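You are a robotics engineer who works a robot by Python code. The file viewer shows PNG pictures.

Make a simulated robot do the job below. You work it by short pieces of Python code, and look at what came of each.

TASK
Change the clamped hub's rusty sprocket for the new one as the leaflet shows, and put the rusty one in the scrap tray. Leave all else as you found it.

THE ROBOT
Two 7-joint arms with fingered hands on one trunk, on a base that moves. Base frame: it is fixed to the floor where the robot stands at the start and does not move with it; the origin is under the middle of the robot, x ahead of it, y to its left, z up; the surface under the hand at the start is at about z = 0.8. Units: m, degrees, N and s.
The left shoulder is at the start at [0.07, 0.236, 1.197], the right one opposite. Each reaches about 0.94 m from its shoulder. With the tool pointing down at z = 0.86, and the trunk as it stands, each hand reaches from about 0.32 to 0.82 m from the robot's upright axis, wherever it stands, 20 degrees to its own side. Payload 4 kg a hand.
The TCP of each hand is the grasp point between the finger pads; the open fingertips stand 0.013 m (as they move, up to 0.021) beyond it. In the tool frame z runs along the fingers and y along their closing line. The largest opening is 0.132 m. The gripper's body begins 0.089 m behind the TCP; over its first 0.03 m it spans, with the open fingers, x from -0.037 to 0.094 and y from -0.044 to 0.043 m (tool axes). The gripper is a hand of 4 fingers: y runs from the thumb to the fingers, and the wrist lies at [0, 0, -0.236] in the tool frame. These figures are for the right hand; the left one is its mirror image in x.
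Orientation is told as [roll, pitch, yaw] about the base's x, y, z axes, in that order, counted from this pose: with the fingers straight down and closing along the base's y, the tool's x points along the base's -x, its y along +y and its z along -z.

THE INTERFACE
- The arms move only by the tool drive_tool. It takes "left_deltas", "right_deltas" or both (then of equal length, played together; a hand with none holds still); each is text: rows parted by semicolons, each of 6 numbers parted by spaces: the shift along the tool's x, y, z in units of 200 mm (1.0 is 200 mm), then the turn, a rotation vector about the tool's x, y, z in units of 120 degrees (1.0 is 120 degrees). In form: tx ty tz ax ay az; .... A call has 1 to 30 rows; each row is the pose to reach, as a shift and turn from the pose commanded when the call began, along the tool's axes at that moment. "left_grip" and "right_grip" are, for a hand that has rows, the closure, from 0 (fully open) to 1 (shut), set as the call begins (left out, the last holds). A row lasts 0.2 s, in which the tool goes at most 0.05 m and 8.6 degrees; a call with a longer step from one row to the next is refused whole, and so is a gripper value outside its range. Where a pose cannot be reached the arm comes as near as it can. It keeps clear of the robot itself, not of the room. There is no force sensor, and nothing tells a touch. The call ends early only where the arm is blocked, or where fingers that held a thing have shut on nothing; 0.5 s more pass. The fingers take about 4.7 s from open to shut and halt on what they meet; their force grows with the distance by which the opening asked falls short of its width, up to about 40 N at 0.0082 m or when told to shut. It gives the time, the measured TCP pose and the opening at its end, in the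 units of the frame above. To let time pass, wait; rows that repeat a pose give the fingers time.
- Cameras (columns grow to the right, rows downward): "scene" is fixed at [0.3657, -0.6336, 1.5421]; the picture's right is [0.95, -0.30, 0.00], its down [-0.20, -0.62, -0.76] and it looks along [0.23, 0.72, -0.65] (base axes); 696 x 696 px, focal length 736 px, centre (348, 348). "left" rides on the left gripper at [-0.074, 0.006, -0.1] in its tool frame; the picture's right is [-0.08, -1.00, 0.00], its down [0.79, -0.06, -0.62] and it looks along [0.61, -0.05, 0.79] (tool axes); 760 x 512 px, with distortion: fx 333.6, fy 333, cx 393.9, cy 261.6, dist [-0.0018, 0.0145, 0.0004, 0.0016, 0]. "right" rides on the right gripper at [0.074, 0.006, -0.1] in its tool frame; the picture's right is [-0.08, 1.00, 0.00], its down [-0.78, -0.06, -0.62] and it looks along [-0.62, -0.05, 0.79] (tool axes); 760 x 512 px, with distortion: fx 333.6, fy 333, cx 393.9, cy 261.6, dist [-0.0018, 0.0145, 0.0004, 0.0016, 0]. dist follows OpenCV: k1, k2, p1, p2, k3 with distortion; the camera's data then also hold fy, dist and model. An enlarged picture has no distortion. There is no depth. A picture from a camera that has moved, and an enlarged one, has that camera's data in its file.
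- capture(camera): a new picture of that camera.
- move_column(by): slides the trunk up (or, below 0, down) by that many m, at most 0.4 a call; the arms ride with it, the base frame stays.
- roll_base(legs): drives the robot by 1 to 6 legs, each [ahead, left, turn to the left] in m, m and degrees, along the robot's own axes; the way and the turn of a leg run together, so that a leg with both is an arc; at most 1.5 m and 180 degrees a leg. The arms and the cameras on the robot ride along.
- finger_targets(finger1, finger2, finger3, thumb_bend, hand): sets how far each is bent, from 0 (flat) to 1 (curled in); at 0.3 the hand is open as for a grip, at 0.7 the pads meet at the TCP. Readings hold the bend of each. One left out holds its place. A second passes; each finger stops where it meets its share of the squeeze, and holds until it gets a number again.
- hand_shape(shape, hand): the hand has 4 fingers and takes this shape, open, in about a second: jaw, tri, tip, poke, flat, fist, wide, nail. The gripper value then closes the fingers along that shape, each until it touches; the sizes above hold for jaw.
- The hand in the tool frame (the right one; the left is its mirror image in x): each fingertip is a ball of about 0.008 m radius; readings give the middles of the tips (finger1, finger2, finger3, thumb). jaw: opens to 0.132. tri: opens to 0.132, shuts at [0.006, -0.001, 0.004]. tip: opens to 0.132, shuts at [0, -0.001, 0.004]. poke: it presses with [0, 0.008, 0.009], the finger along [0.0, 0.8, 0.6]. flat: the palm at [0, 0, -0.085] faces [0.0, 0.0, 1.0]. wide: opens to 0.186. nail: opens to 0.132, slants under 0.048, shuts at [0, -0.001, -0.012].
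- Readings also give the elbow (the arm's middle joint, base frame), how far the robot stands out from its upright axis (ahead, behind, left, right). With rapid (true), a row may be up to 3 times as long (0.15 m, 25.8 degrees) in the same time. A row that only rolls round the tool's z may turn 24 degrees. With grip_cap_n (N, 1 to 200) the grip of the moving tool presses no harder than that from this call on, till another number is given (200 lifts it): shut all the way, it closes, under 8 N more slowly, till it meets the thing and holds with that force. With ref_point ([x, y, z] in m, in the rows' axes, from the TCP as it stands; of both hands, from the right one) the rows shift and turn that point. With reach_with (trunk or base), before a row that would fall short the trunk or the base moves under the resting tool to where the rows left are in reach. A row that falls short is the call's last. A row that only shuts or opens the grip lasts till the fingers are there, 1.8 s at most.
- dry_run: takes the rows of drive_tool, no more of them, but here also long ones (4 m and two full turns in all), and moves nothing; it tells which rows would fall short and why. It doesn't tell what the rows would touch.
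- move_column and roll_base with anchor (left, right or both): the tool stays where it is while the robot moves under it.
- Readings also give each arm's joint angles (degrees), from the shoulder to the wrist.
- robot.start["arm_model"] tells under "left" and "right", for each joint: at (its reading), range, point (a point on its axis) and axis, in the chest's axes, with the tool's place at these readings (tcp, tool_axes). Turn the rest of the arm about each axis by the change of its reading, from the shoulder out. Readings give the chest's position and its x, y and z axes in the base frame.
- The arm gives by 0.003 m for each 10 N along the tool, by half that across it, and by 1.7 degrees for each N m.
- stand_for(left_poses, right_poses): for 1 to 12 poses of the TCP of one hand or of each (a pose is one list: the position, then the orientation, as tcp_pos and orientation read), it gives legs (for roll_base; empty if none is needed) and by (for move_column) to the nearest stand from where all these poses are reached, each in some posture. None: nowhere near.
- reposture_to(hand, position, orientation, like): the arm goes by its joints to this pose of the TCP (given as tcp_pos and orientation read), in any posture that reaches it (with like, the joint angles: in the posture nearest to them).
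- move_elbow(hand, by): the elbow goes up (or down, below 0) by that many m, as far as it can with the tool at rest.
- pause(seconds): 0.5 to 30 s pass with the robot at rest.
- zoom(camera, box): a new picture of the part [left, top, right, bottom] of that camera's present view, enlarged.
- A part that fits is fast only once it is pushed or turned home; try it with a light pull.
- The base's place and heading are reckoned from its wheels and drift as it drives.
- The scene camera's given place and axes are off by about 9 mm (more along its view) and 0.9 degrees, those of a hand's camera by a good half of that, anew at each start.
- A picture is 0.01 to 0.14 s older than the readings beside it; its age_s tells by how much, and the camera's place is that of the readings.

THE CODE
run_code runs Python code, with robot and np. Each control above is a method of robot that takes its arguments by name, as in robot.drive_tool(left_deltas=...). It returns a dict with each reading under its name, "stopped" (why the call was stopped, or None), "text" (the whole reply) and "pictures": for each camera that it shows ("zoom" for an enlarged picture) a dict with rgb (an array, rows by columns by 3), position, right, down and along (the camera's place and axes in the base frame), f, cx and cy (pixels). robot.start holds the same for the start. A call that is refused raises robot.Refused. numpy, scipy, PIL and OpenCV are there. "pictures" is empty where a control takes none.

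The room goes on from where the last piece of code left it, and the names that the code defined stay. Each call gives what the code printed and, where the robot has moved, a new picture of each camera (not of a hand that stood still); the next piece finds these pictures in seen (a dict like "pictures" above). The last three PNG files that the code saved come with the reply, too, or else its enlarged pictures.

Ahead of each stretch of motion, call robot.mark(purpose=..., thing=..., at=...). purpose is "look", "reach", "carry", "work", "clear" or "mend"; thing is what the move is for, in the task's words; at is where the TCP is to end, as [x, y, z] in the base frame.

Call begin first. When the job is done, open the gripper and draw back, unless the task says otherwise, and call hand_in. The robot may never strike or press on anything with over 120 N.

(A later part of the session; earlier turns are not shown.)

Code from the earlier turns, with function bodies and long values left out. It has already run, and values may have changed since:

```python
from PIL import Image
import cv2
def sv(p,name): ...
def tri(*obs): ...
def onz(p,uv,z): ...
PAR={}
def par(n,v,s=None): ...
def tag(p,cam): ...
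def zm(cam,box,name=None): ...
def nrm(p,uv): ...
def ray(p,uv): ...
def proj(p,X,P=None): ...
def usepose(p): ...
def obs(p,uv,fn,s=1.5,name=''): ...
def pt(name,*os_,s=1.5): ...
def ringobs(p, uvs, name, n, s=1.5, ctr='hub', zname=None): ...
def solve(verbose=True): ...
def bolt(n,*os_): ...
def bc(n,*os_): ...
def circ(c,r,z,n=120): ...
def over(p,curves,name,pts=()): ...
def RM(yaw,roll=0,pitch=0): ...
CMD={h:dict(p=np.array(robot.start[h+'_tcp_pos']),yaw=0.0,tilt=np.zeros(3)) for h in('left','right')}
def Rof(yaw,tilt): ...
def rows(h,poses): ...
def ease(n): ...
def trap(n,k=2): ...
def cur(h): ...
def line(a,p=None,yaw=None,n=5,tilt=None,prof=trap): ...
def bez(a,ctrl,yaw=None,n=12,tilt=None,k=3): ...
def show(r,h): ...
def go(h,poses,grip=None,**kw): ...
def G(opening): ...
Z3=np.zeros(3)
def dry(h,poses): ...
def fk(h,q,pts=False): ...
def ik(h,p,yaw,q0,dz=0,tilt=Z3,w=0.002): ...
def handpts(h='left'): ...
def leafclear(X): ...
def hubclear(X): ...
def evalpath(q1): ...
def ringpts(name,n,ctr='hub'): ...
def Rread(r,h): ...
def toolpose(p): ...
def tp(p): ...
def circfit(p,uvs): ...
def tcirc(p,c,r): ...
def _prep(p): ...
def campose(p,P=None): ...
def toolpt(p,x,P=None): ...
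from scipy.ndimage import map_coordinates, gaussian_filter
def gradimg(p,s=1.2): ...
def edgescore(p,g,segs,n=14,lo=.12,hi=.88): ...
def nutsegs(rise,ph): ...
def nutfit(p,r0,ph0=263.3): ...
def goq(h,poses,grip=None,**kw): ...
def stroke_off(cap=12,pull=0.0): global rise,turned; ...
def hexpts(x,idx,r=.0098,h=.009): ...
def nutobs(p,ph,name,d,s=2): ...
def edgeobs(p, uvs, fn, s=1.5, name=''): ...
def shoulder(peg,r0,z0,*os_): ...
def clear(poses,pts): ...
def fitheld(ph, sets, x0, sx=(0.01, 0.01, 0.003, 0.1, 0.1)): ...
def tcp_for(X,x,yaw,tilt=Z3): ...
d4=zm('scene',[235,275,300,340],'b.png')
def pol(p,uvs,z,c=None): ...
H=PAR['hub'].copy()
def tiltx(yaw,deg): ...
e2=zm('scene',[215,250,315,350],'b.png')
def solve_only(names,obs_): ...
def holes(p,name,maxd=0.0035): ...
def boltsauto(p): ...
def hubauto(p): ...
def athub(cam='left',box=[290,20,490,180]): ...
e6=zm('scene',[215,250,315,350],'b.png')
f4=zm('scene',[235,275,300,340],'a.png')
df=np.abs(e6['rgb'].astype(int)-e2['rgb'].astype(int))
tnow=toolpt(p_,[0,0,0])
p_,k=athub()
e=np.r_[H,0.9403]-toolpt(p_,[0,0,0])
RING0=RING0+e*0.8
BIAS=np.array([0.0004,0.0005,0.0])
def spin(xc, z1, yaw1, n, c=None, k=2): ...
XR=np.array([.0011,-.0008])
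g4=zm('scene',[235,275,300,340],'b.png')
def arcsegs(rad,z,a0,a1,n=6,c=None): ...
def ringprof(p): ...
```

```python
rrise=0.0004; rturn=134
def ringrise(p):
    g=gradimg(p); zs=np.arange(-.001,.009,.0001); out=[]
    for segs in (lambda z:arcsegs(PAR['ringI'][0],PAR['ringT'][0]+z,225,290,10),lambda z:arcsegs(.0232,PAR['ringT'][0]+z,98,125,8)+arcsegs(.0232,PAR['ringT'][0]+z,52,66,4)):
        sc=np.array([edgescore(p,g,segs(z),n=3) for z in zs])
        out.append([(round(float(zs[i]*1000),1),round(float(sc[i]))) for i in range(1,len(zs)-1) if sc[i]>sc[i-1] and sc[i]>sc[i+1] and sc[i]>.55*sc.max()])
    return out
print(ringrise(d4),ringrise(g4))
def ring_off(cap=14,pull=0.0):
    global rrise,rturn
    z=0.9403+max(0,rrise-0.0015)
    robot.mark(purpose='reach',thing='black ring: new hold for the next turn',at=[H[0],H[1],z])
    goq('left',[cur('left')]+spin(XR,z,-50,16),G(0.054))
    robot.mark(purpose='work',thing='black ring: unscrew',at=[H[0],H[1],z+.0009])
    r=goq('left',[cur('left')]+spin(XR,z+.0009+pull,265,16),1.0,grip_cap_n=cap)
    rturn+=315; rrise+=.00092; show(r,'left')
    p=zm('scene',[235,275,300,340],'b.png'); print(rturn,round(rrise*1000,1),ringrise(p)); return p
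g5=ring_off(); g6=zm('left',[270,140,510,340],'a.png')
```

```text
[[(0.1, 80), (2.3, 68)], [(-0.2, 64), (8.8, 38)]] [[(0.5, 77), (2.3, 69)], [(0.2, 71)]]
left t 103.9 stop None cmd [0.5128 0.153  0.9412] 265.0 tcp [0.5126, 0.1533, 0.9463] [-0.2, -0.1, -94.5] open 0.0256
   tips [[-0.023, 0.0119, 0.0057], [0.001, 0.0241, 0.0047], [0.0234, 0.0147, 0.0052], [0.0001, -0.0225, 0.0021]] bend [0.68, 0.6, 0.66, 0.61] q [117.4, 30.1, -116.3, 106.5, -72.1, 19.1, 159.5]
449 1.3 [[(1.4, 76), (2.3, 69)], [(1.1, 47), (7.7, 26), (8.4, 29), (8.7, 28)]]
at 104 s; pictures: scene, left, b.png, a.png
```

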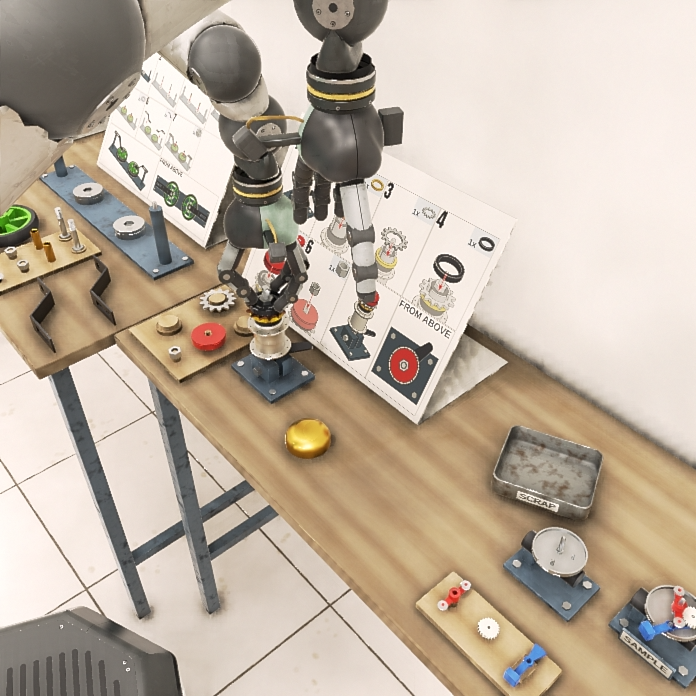

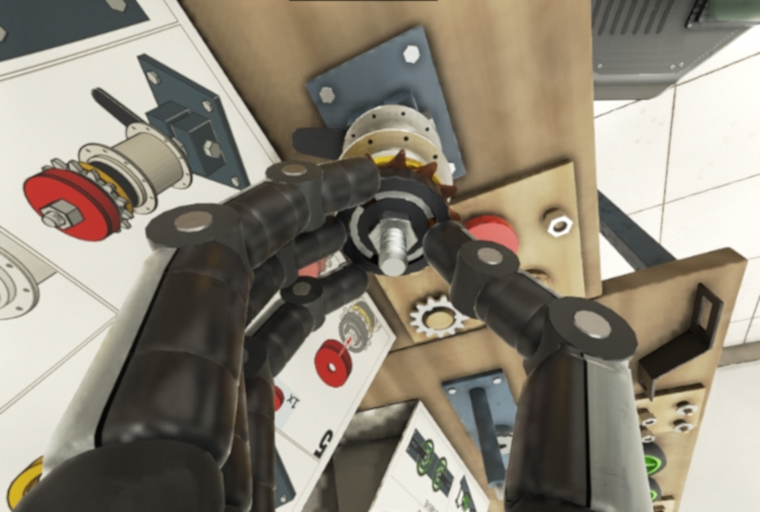

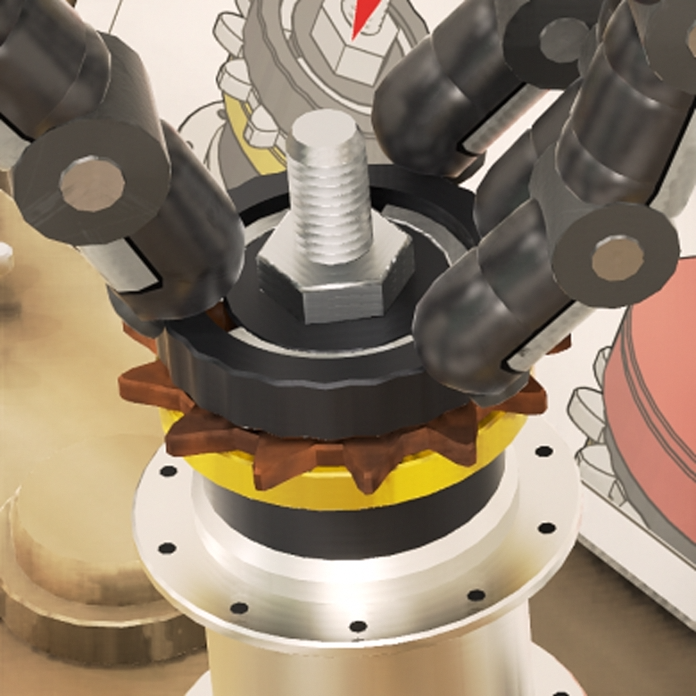

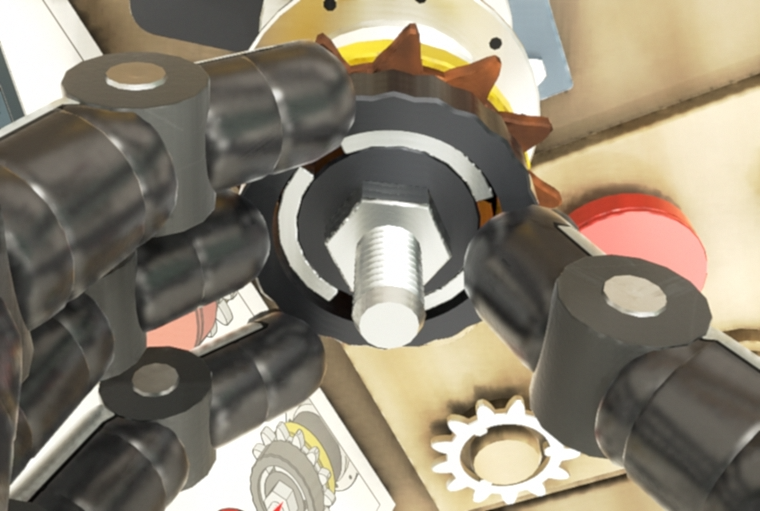

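```python
def ring_off(z,cap=8,pull=0.0):
    global rrise,rturn
    robot.mark(purpose='reach',thing='black ring: new hold for the next turn',at=[H[0],H[1],z])
    r=goq('left',[cur('left')]+spin(XR,z,-45,16),G(0.056)); show(r,'left')
    robot.mark(purpose='work',thing='black ring: unscrew',at=[H[0],H[1],z+.0009])
    r=goq('left',[cur('left')]+spin(XR,z+.0009+pull,265,17,k=3),1.0,grip_cap_n=cap)
    rturn+=310; rrise+=.00091; show(r,'left')
    p=zm('scene',[235,275,300,340],'b.png'); print(rturn,round(rrise*1000,1),ringrise(p)); return p
g5=ring_off(0.9397); g6=zm('left',[270,140,510,340],'a.png'); _=athub()
```

```text
left t 108.3 stop None cmd [0.5135 0.154  0.9397] -45.0 tcp [0.512, 0.1543, 0.9422] [-0.2, 0.2, -45.1] open 0.0566
   tips [[-0.0234, 0.0351, 0.0048], [-0.0012, 0.0366, 0.0052], [0.0227, 0.0355, 0.0049], [0.0, -0.0377, 0.0041]] bend [0.53, 0.53, 0.53, 0.53] q [124.3, 26.6, -127.3, 108.1, -61.5, 22.8, -147.9]
left t 113.8 stop None cmd [0.5128 0.153  0.9406] 265.0 tcp [0.5132, 0.1519, 0.9409] [0.0, 0.0, -94.8] open 0.0342
   tips [[-0.0235, 0.0152, 0.0047], [0.0, 0.0283, 0.0052], [0.0236, 0.0187, 0.0058], [-0.0003, -0.0309, 0.0026]] bend [0.65, 0.57, 0.63, 0.57] q [116.8, 30.4, -116.1, 107.0, -71.9, 18.2, 159.5]
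759 2.2 [[(2.1, 25), (2.6, 29), (7.1, 21)], [(2.0, 65), (8.8, 39)]]
upf 3 lof 4 bNR bFR 
pose_left_ [ 0.0005 -0.0013 -0.02    0.0009  0.0002  0.0001] +- [0.0018 0.0017 0.0032 0.0001 0.0002 0.0005]
[('upf:left', 0.3), ('lof:left', 0.2), ('bNR:left', 0.3), ('bFR:left', 0.0)]
tcp-hub [ 0.0001 -0.0001  0.9409] true-cmd [-0.001   0.0006  0.0003]
at 114 s; pictures: scene, left, b.png, a.png
```

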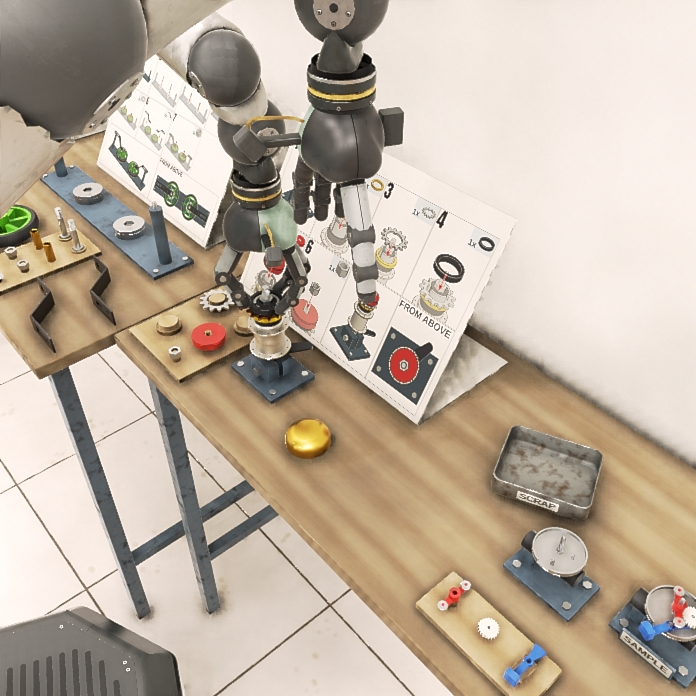

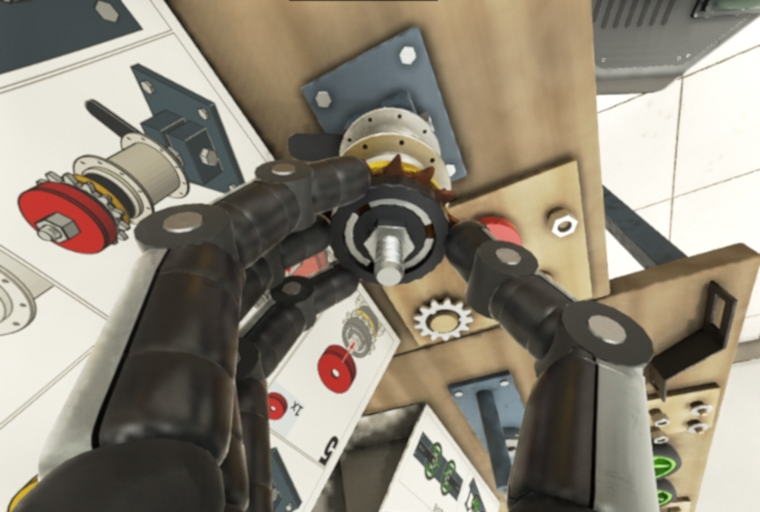

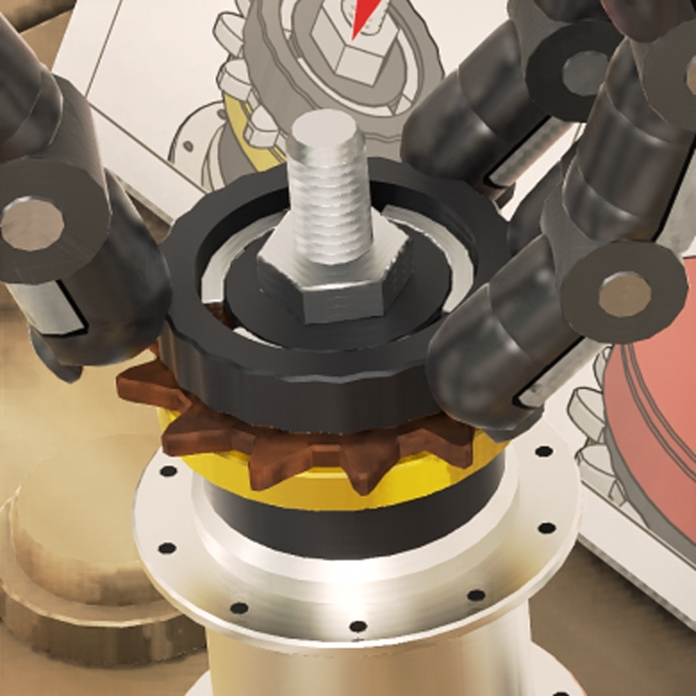

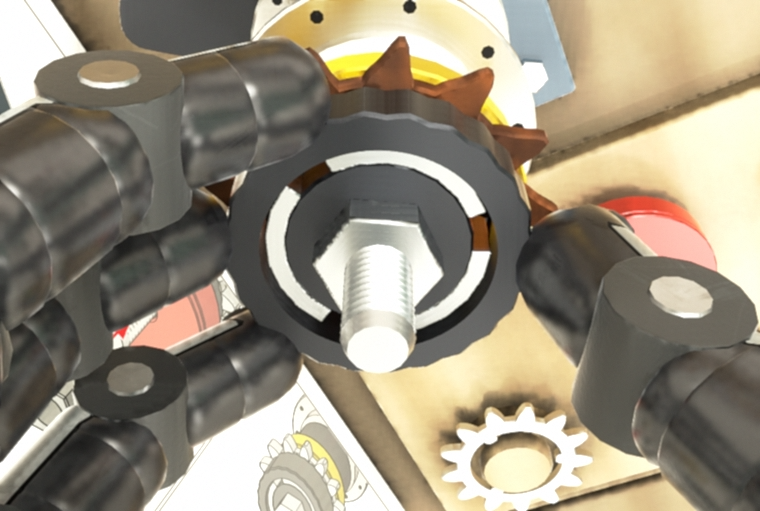

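```python
XR=np.array([.0005,-.0004])
g5=ring_off(0.9397,pull=0.0012); g6=zm('left',[270,140,510,340],'a.png'); _=athub()
```

```text
left t 118.6 stop None cmd [0.5128 0.1541 0.9397] -45.0 tcp [0.5119, 0.1545, 0.9406] [-0.3, 0.3, -44.8] open 0.0565
   tips [[-0.023, 0.0357, 0.0046], [0.0007, 0.0356, 0.0052], [0.0231, 0.0359, 0.0052], [0.0, -0.0381, 0.0042]] bend [0.53, 0.53, 0.53, 0.53] q [125.0, 26.3, -128.1, 108.3, -60.8, 23.3, -147.5]
left t 124.3 stop None cmd [0.5125 0.1536 0.9418] 265.0 tcp [0.5134, 0.1544, 0.9421] [-0.1, -0.2, -94.7] open 0.0347
   tips [[-0.0226, 0.0188, 0.0042], [0.0001, 0.0305, 0.0055], [0.0233, 0.0164, 0.0047], [0.0003, -0.0298, 0.0041]] bend [0.63, 0.57, 0.65, 0.57] q [115.9, 31.1, -114.7, 106.8, -73.2, 18.0, 158.8]
1069 3.1 [[(-0.7, 32), (3.2, 20), (7.1, 20)], [(2.9, 55)]]
upf 3 lof 4 bNR bFR 
pose_left_ [ 0.0018 -0.0012  0.002   0.0004  0.0005  0.0001] +- [0.0018 0.0017 0.0031 0.0001 0.0002 0.0005]
[('upf:left', 0.2), ('lof:left', 0.1), ('bNR:left', 0.3), ('bFR:left', 0.3)]
tcp-hub [-0.0001  0.0019  0.9413] true-cmd [-0.0009  0.0019 -0.0005]
at 124 s; pictures: scene, b.png, a.png
```

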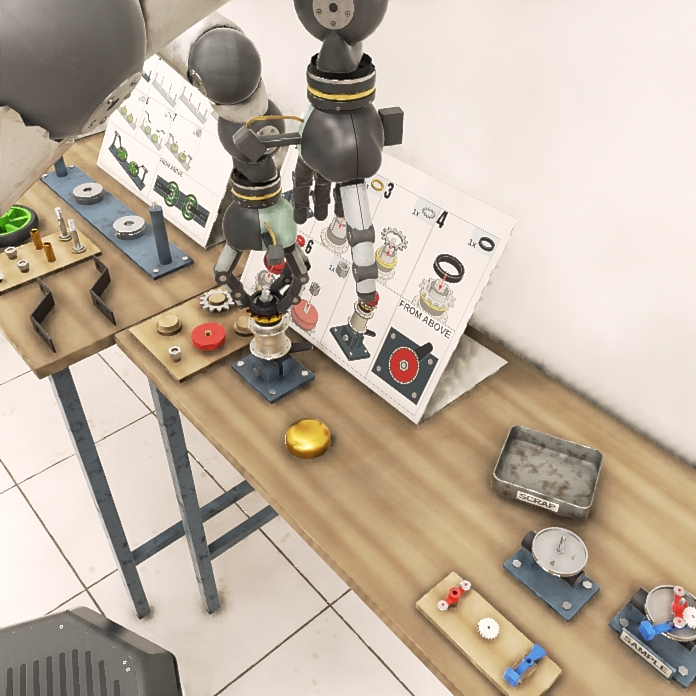

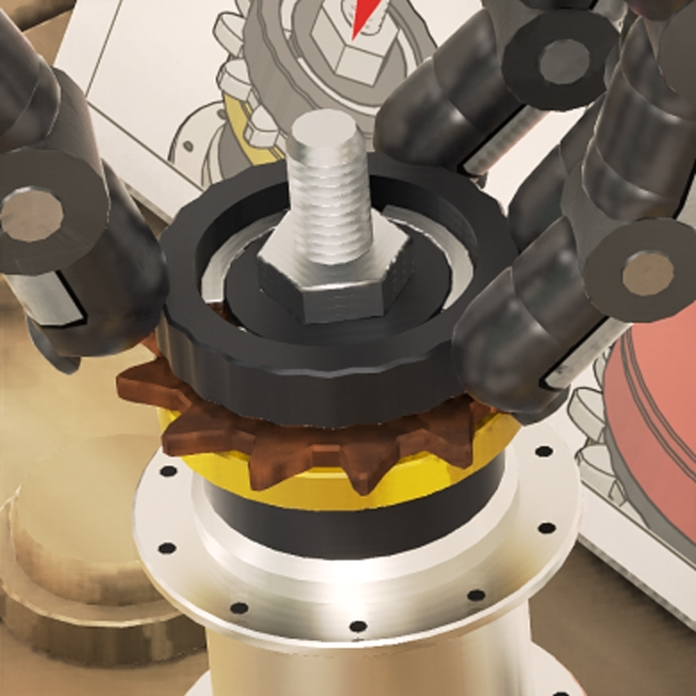

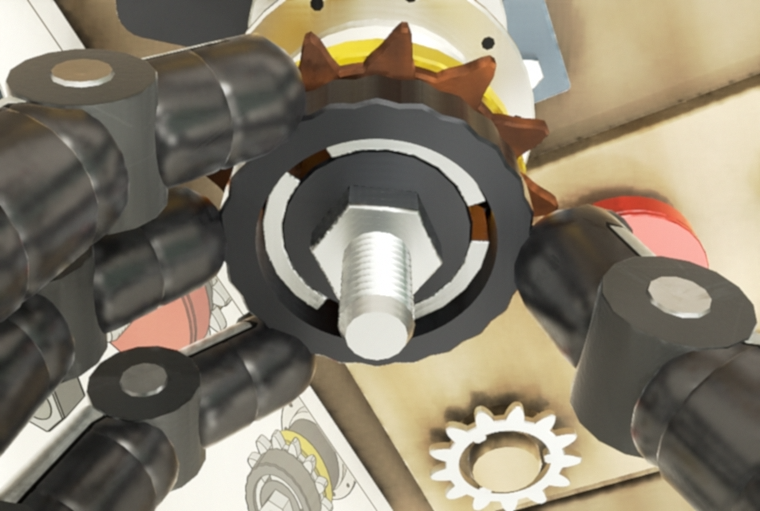

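```python
p=CMD['left']['p']+[-0.0002,0.0014,.0025]
robot.mark(purpose='work',thing='black ring: lift off the driver',at=list(p))
r=go('left',line(cur('left'),p,276,n=4))
g5=zm('scene',[235,275,300,340],'b.png'); print(ringrise(g5)); g6=zm('left',[270,140,510,340],'a.png'); _=athub()
```

```text
left t 125.6 stop None cmd [0.5123 0.155  0.9443] 276.0 tcp [0.5127, 0.1559, 0.9437] [-0.5, 0.0, -84.0] open 0.0343
   tips [[-0.0226, 0.0188, 0.0042], [0.0001, 0.0305, 0.0055], [0.0233, 0.0165, 0.0051], [0.0003, -0.0298, 0.0041]] bend [0.63, 0.57, 0.65, 0.58] q [115.7, 31.1, -114.2, 106.5, -73.9, 18.2, 169.4]
[[(-0.6, 34), (7.1, 20)], [(3.0, 52)]]
upf 3 lof 4 bNR bFR 
pose_left_ [ 0.     -0.0018  0.0006  0.0013 -0.0009  0.0001] +- [0.0017 0.0018 0.0031 0.0002 0.0002 0.0005]
[('upf:left', 0.2), ('lof:left', 0.1), ('bNR:left', 0.2), ('bFR:left', 0.2)]
tcp-hub [-0.0004  0.0023  0.9424] true-cmd [-0.001   0.0009 -0.0019]
at 126 s; pictures: scene, left, b.png, a.png
```

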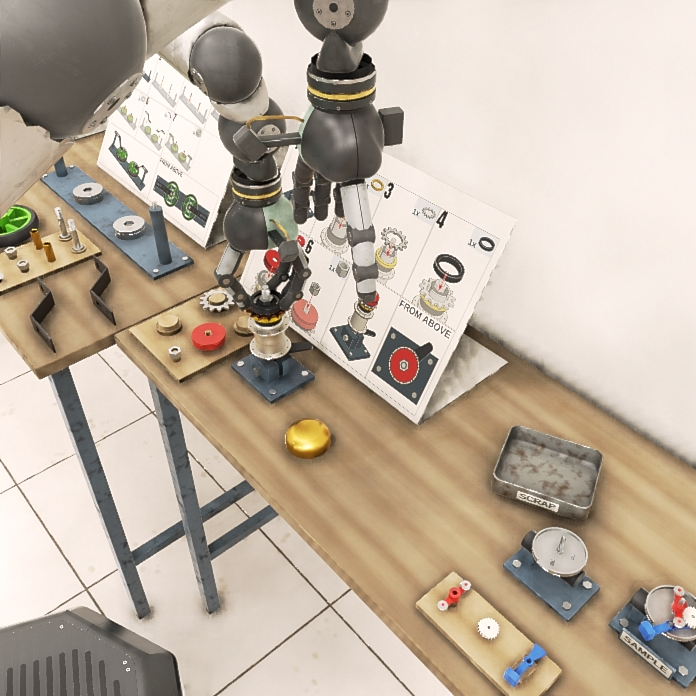

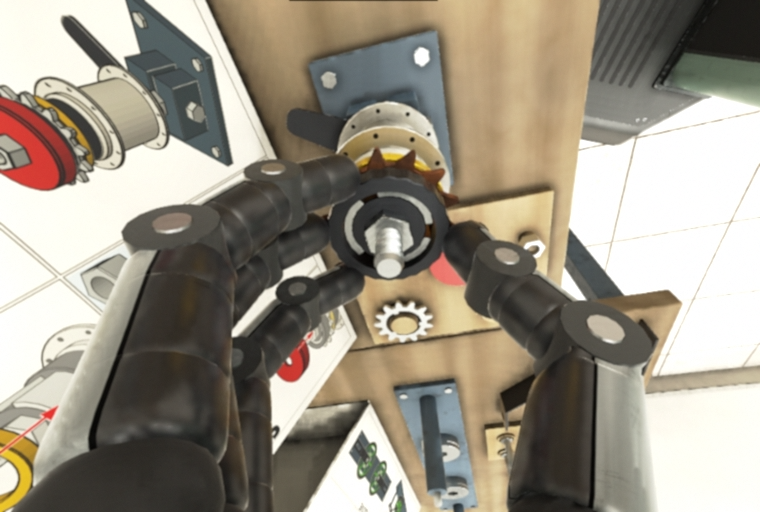

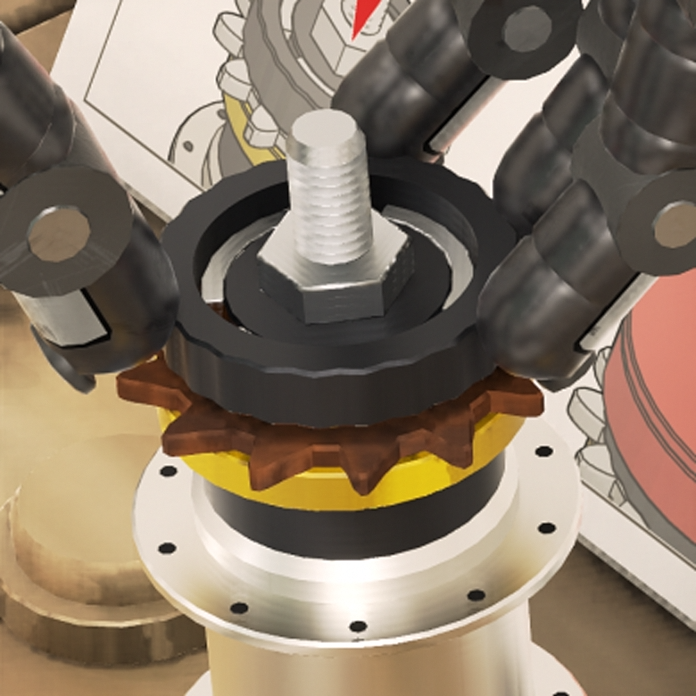

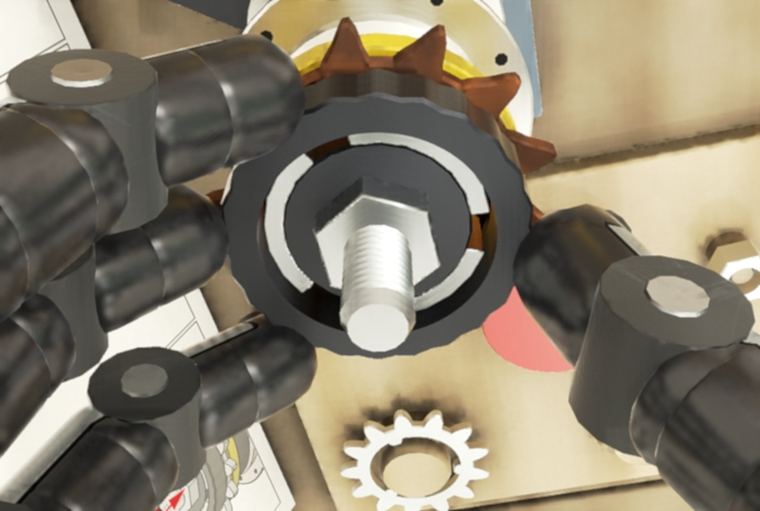

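```python
def arcs3(x,rad,dz,a0,a1,step=4):
    R=cv2.Rodrigues(np.r_[x[3:5],0.])[0]; a=np.radians(np.arange(a0,a1+.1,step))
    return np.c_[rad*np.cos(a),rad*np.sin(a),np.full(len(a),dz)]@R.T+x[:3]
def curvescore(p,g,C):
    q=proj(p,C); d=np.gradient(q,axis=0); nn=np.c_[-d[:,1],d[:,0]]/np.linalg.norm(d,axis=1)[:,None]
    v=np.array([map_coordinates(g[0][c],[q[:,1]-.5,q[:,0]-.5],order=1)*nn[:,0]+map_coordinates(g[1][c],[q[:,1]-.5,q[:,0]-.5],order=1)*nn[:,1] for c in range(3)])
    return np.sqrt(np.minimum(np.linalg.norm(v,axis=0),12)).sum()
g7=zm('right',[600,0,720,81])
def gam(p,g=0.5):
    q=dict(p); q['rgb']=(255*(p['rgb']/255.)**g).astype(np.uint8); return q
x=np.r_[H,PAR['ringT'][0]+.0032,0,0]
cs=[arcs3(x,.0179,0,0,360),arcs3(x,.0234,0,0,360),arcs3(x,.0234,-.0085,190,340)]
over(gam(g5),cs,'a.png');over(gam(g6),cs,'b.png');over(gam(g7),cs,'c.png')
```

```text
at 126 s; pictures: a.png, b.png, c.png
```

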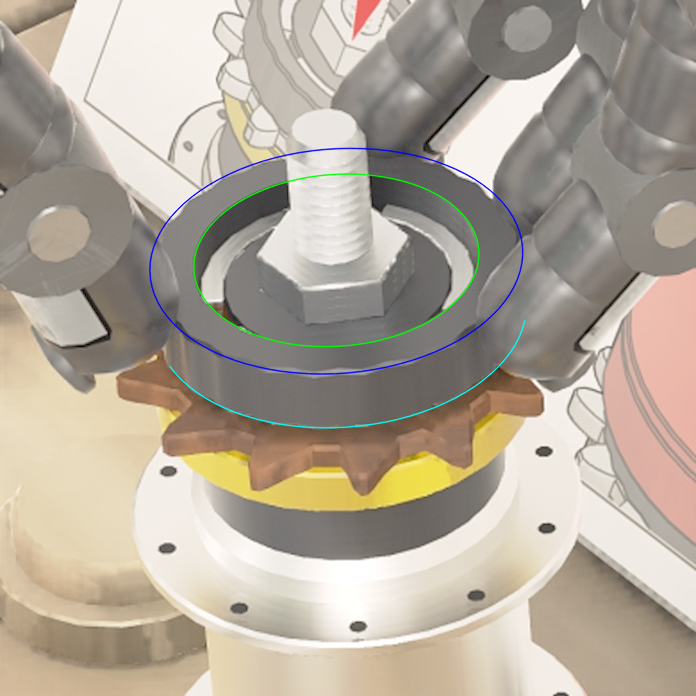

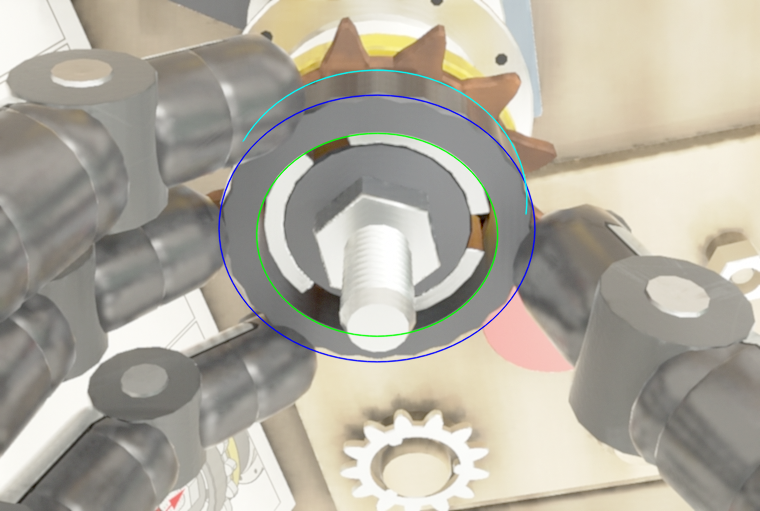

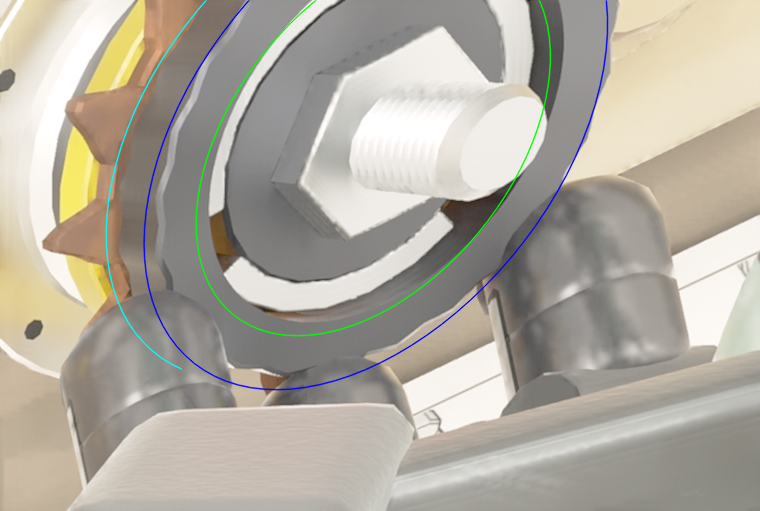

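```python
p=CMD['left']['p']+[0.0004,0.0002,.003]
r=go('left',line(cur('left'),p,279,n=4))
g5=zm('scene',[235,275,300,340],'b.png'); print(ringrise(g5)); g6=zm('left',[270,140,510,340],'a.png'); _=athub()
```

```text
left t 126.8 stop None cmd [0.5127 0.1552 0.9473] 279.0 tcp [0.5134, 0.1563, 0.9495] [0.0, 0.0, -80.8] open 0.0279
   tips [[-0.0228, 0.0161, 0.0049], [0.0, 0.0273, 0.0047], [0.0236, 0.0144, 0.0047], [0.0004, -0.0237, 0.0021]] bend [0.65, 0.59, 0.67, 0.6] q [115.9, 31.3, -113.5, 106.6, -74.7, 18.2, 172.5]
[[(-0.6, 34), (3.2, 21), (7.1, 20)], [(3.0, 59), (8.5, 33)]]
upf 4 lof 4 bNR bFR 
pose_left_ [-0.0021 -0.0002 -0.0034  0.0006  0.0006 -0.    ] +- [0.0017 0.0017 0.0028 0.0001 0.0002 0.0004]
[('upf:left', 0.2), ('lof:left', 0.2), ('bNR:left', 0.3), ('bFR:left', 0.2)]
tcp-hub [-0.0001  0.0021  0.9485] true-cmd [-0.0011  0.0006  0.0012]
at 127 s; pictures: scene, left, b.png, a.png
```

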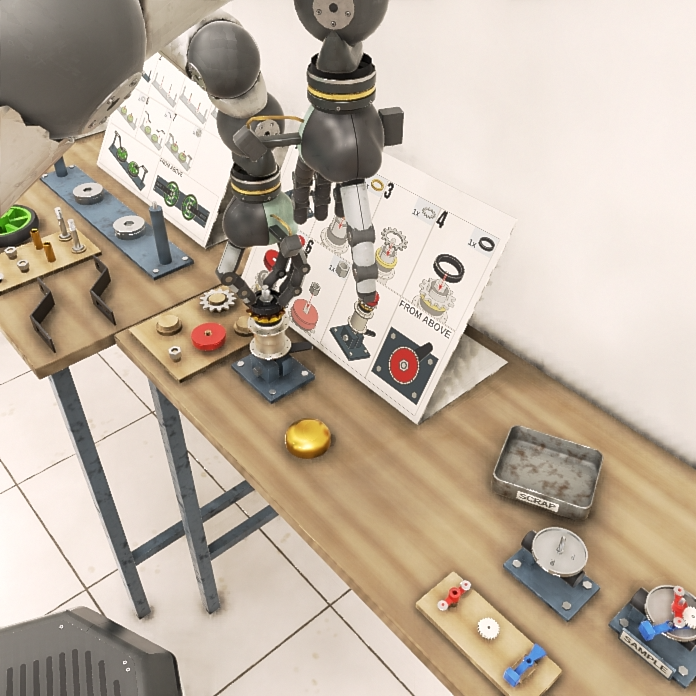

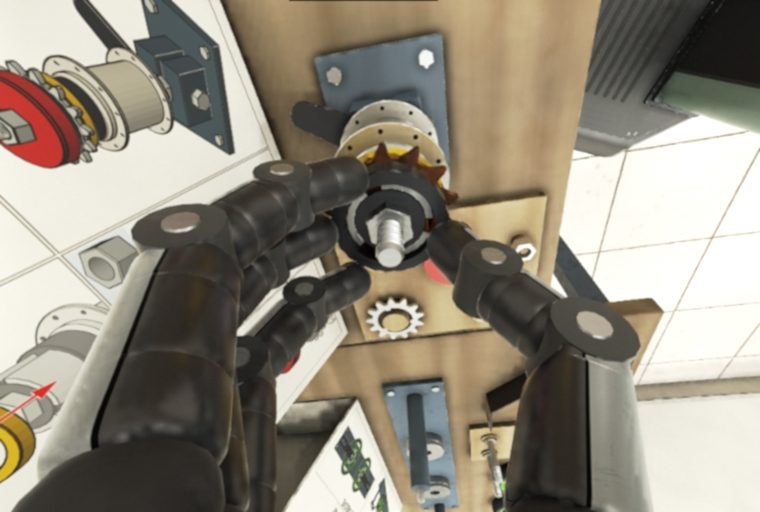

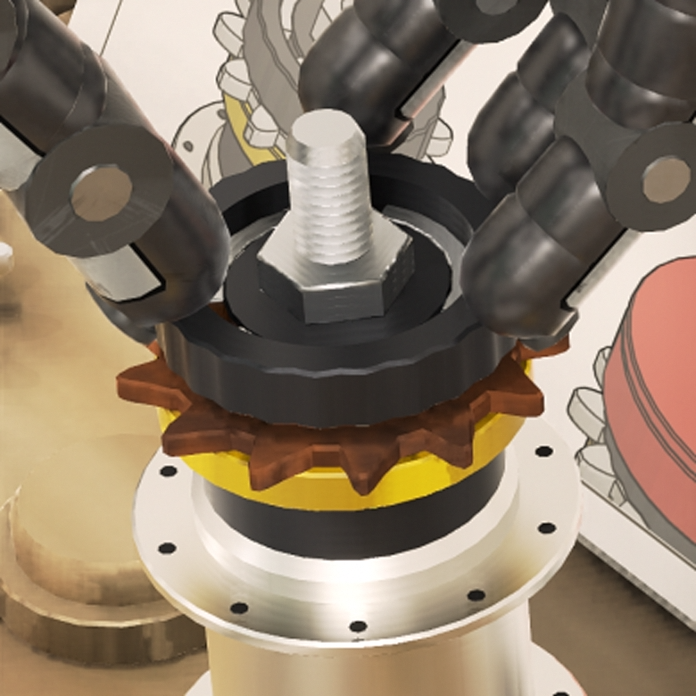

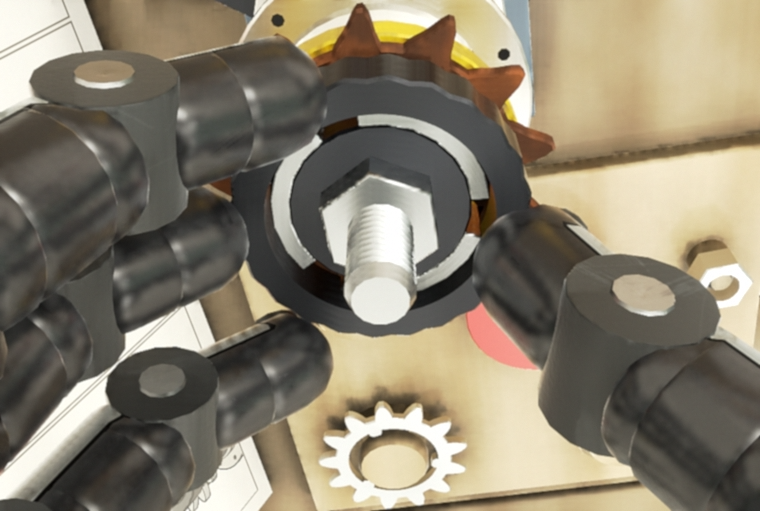

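```python
rturn+=14; rrise=0.0032
XR=np.array([0.,-.0003])
def ring_off(z,cap=8,pull=0.0):
    global rrise,rturn
    robot.mark(purpose='reach',thing='black ring: new hold for the next turn',at=[H[0],H[1],z])
    r=goq('left',[cur('left')]+spin(XR,z,-45,16),G(0.056)); show(r,'left')
    robot.mark(purpose='work',thing='black ring: unscrew',at=[H[0],H[1],z+.0009])
    r=goq('left',[cur('left')]+spin(XR,z+.0009+pull,265,17,k=3),1.0,grip_cap_n=cap)
    rturn+=310; rrise+=.00091; show(r,'left')
    p=zm('scene',[235,275,300,340],'b.png'); print(rturn,round(rrise*1000,1),ringrise(p)); return p
g5=ring_off(0.9392,cap=10,pull=0.0025); g6=zm('left',[270,140,510,340],'a.png'); _=athub()
```

```text
left t 131.3 stop None cmd [0.5123 0.1544 0.9392] -45.0 tcp [0.5113, 0.1559, 0.94] [-0.2, 0.3, -44.9] open 0.0556
   tips [[-0.0221, 0.0361, 0.0056], [-0.0009, 0.0357, 0.0065], [0.023, 0.0356, 0.0054], [-0.0003, -0.0378, 0.0046]] bend [0.53, 0.53, 0.53, 0.53] q [126.3, 25.7, -130.1, 108.9, -58.6, 23.6, -146.8]
left t 136.7 stop None cmd [0.5124 0.1541 0.9426] 265.0 tcp [0.5116, 0.1528, 0.9443] [-0.4, -0.3, -94.6] open 0.0337
   tips [[-0.0234, 0.0145, 0.0044], [-0.0003, 0.0287, 0.0059], [0.0232, 0.0197, 0.0062], [-0.0001, -0.0314, 0.0045]] bend [0.67, 0.57, 0.63, 0.57] q [116.1, 31.0, -114.6, 106.8, -73.3, 18.3, 158.9]
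1393 4.1 [[(5.8, 32), (6.7, 21)], [(3.3, 48), (7.2, 53), (8.3, 32), (8.8, 39)]]
upf 3 lof 4 bNR bFR 
pose_left_ [ 0.0003 -0.0015 -0.0234  0.0003 -0.0003  0.0001] +- [0.0018 0.0017 0.0033 0.0001 0.0002 0.0005]
[('upf:left', 0.3), ('lof:left', 0.2), ('bNR:left', 0.3), ('bFR:left', 0.1)]
tcp-hub [-0.0005  0.0005  0.9432] true-cmd [-0.0012  0.      0.0006]
at 137 s; pictures: scene, left, b.png, a.png
```

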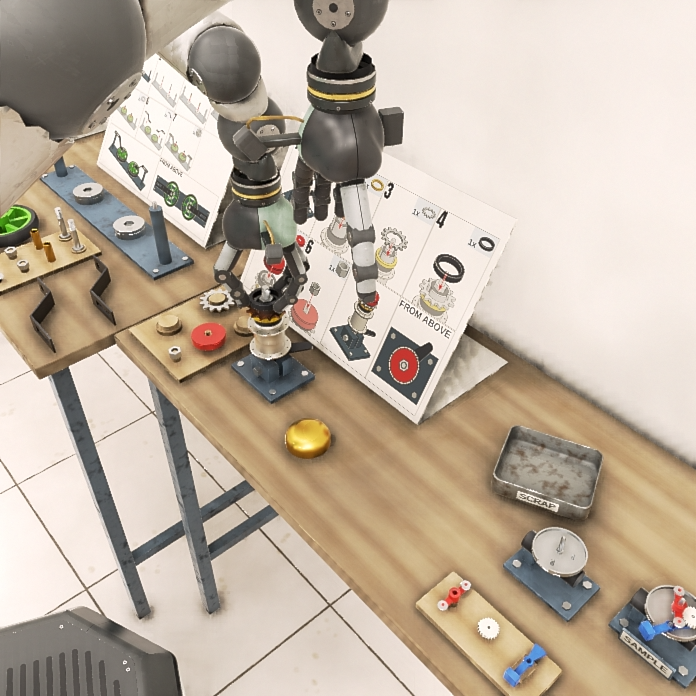

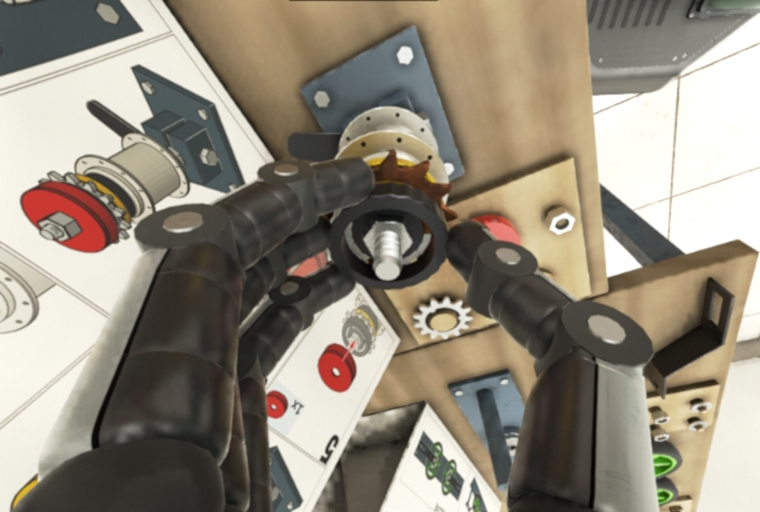

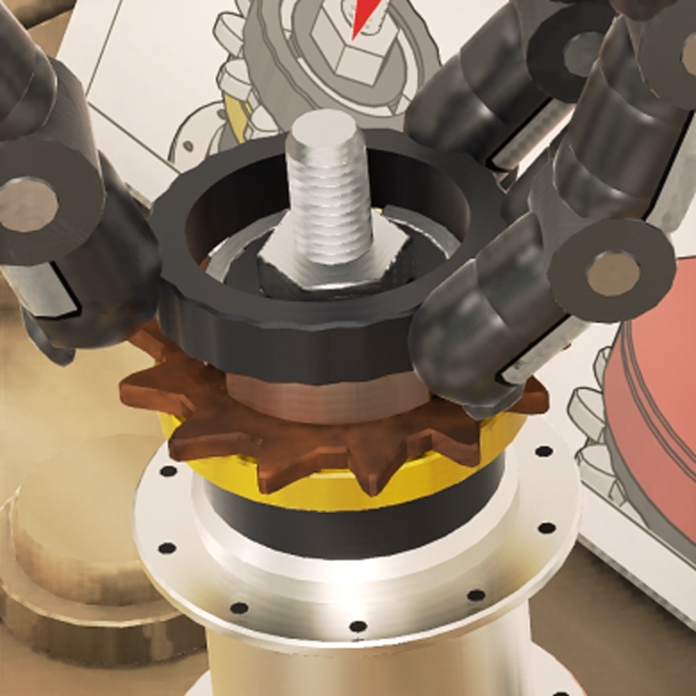

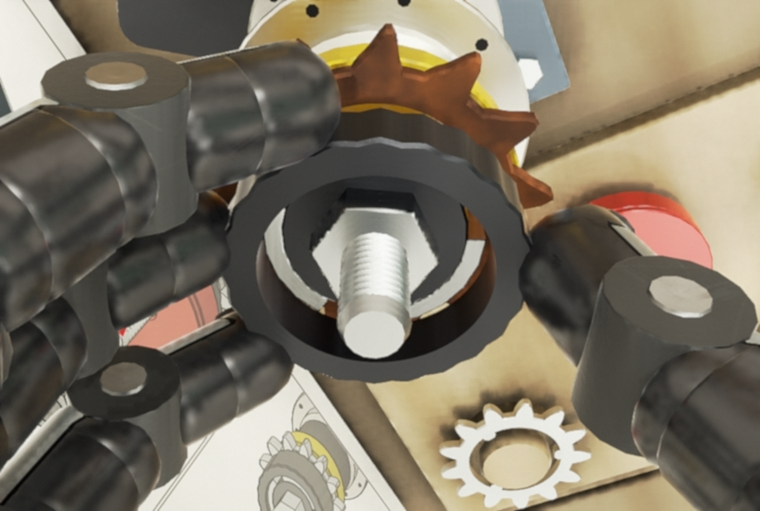

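```python
p=CMD['left']['p']+[0,0,.036]
robot.mark(purpose='carry',thing='black ring',at=list(p))
a=cur('left'); r=go('left',[(a[0]+(p-a[0])*s,265-70*t,Z3) for s,t in zip((.06,.18,.36,.56,.76,.92,1),(0,.06,.2,.42,.68,.89,1))])
h1=zm('left',[270,140,510,340],'a.png'); h2=zm('scene',[215,240,315,340],'b.png'); _=athub()
sv(gam(h1,.6),'a.png')
```

```text
Traceback (most recent call last):
  File "code58", line 4, in <module>
    a=cur('left'); r=go('left',[(a[0]+(p-a[0])*s,265-70*t,Z3) for s,t in zip((.06,.18,.36,.56,.76,.92,1),(0,.06,.2,.42,.68,.89,1))])
                     ~~^^^^^^^^^^^^^^^^^^^^^^^^^^^^^^^^^^^^^^^^^^^^^^^^^^^^^^^^^^^^^^^^^^^^^^^^^^^^^^^^^^^^^^^^^^^^^^^^^^^^^^^^^^^^^
  File "code8", line 36, in go
    r=robot.drive_tool(**a,**kw)
Refused: row 3 steps farther than a row can; nothing moved
at 137 s; pictures: scene
```

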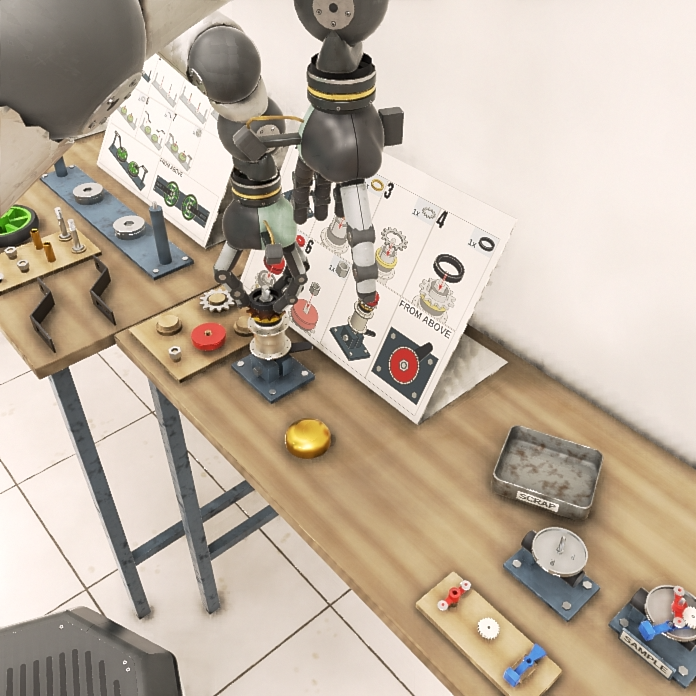

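```python
a=cur('left'); r=go('left',[(a[0]+(p-a[0])*s,265-t,Z3) for s,t in zip((.06,.18,.36,.56,.76,.92,1),(0,4,12,20,28,36,41))])
h1=zm('left',[270,140,510,340]); h2=zm('scene',[215,240,315,340]); _=athub()
sv(gam(h1,.6),'a.png'); sv(gam(h2,.6),'b.png')
```

```text
left t 138.5 stop None cmd [0.5124 0.1541 0.9786] 224 tcp [0.5101, 0.1539, 0.98] [-0.3, -0.3, -136.1] open 0.0337
   tips [[-0.0234, 0.0145, 0.0044], [-0.0003, 0.0287, 0.0059], [0.0232, 0.0197, 0.0062], [-0.0001, -0.0314, 0.0045]] bend [0.67, 0.57, 0.63, 0.57] q [122.1, 30.1, -116.6, 106.8, -73.0, 23.5, 117.8]
upf 5 lof 3 bNL bNR bFR 
pose_left_ [ 0.0016 -0.0033  0.0056 -0.0005 -0.0005 -0.0003] +- [0.0017 0.0018 0.0026 0.0002 0.0002 0.0005]
[('upf:left', 0.1), ('lof:left', 0.1), ('bNL:left', 0.4), ('bNR:left', 0.4), ('bFR:left', 0.4)]
tcp-hub [-0.0003  0.0012  0.9783] true-cmd [-0.001   0.0007 -0.0003]
at 138 s; pictures: scene, left, a.png, b.png
```

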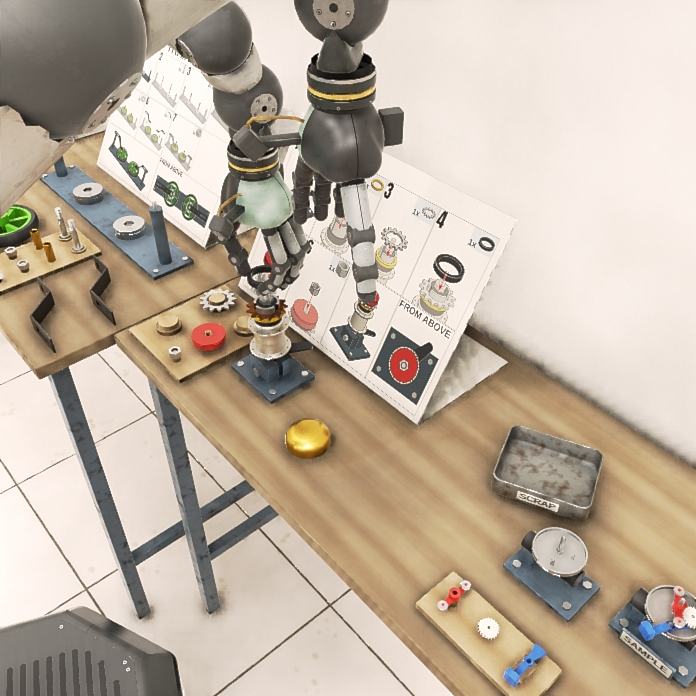

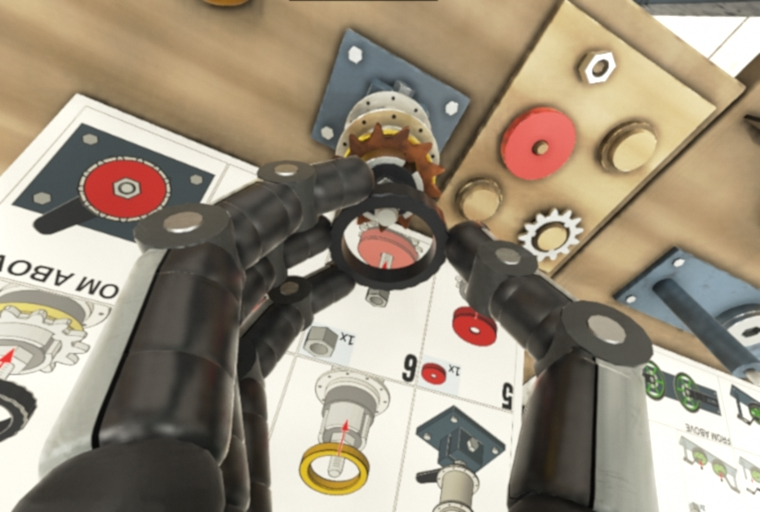

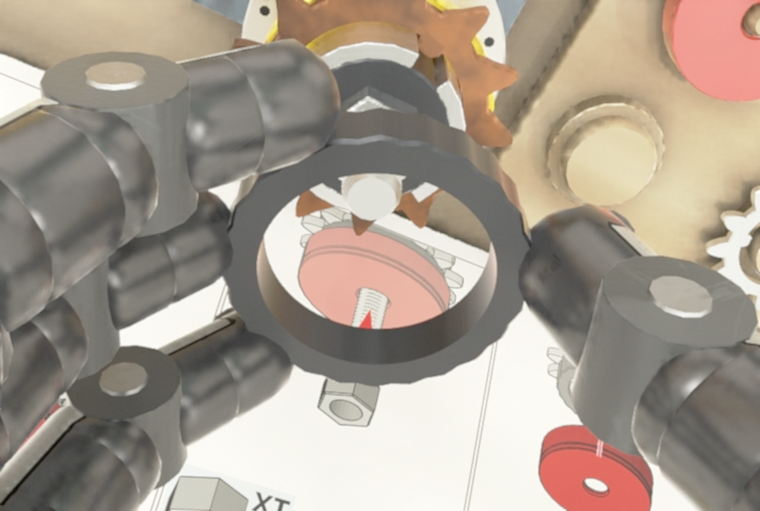

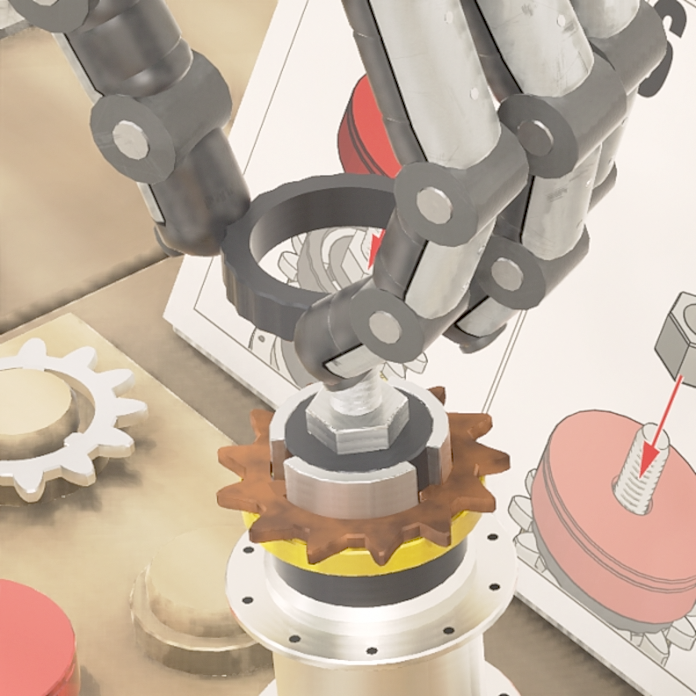

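```python
ringH=fitheld(h1,[(h1,[(375,173),(300,195),(265,232),(256,275),(280,333),(372,362),(460,333),(497,270),(485,225),(440,187)],.0176,0),(h1,[(280,283),(310,311),(372,329),(430,319),(475,285)],.0176,.0088),(h1,[(385,111),(440,122),(490,152)],.0231,.0085),(h2,[(250,243),(275,207),(330,188),(380,190),(270,277),(325,294)],.0176,0),(h2,[(270,250),(335,228)],.0176,.0088)],np.array([0,0,0,0,0.]))
def leveltilt(x,yaw):
    # world tilt that makes the held part level
    return np.degrees(RM(yaw)@np.r_[-x[3],-x[4],0])
yawA=128; tl=leveltilt(ringH,yawA); print(tl, Rof(yawA,tl)@cv2.Rodrigues(np.r_[ringH[3:5],0.])[0][:,2])
tg=tcp_for(np.r_[PAR['pegA'][:2],PAR['pegA'][2]+.0088+.004],ringH[:3],yawA,tl)+[0.0002,0.0,0.0008]
path=bez(cur('left'),[[.47,.2,1.0],[tg[0],tg[1],1.0],[tg[0],tg[1],.92],tg],yawA,n=16,tilt=tl)
print(tg,clear(path,[[.034,.068,-.03],[.031,.022,.015],[-.031,.022,.015],[0,-.035,.015],[.024,0,.012]]))
robot.mark(purpose='carry',thing='black ring',at=list(tg-[0,0,.012]))
r=go('left',path)
i1=zm('left',[270,140,510,340]); i2=zm('scene',[120,270,220,370]); print(tp(i1))
over(gam(i1,.7),[circ(PAR['pegA'],.014,PAR['pegA'][2]),circ(PAR['pegA'],.0199,PAR['pegA_sh'][0])],'a.png'); sv(i2,'b.png')
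print(toolpt(i1,ringH[:3]),PAR['pegA'])
```

```text
held [0.0015 0.0001 0.0011] tilt [-0.5 -1.2] rms 1.17
[-0.6254 -1.1778  0.    ] [-0.  0. -1.]
[0.3816 0.2957 0.839 ] [0.009 0.01  0.014 0.017 0.028 0.045 0.058 0.066 0.078 0.092 0.108 0.122 0.129 0.132 0.134 0.135]
left t 142.1 stop None cmd [0.3816 0.2957 0.839 ] 128.0 tcp [0.3794, 0.2957, 0.839] [-0.4, 1.2, 127.8] open 0.034
   tips [[-0.0234, 0.0145, 0.0044], [-0.0003, 0.0287, 0.0059], [0.0232, 0.0197, 0.0062], [-0.0001, -0.0314, 0.0045]] bend [0.67, 0.57, 0.63, 0.57] q [114.4, 62.1, -129.4, 132.7, -68.4, -4.2, 14.0]
(array([0.3801, 0.2972, 0.8393]), array([ -0.44,   1.25, 127.95]))
[0.381  0.296  0.8382] [0.3823 0.2945 0.8244]
at 142 s; pictures: scene, left, a.png, b.png
```

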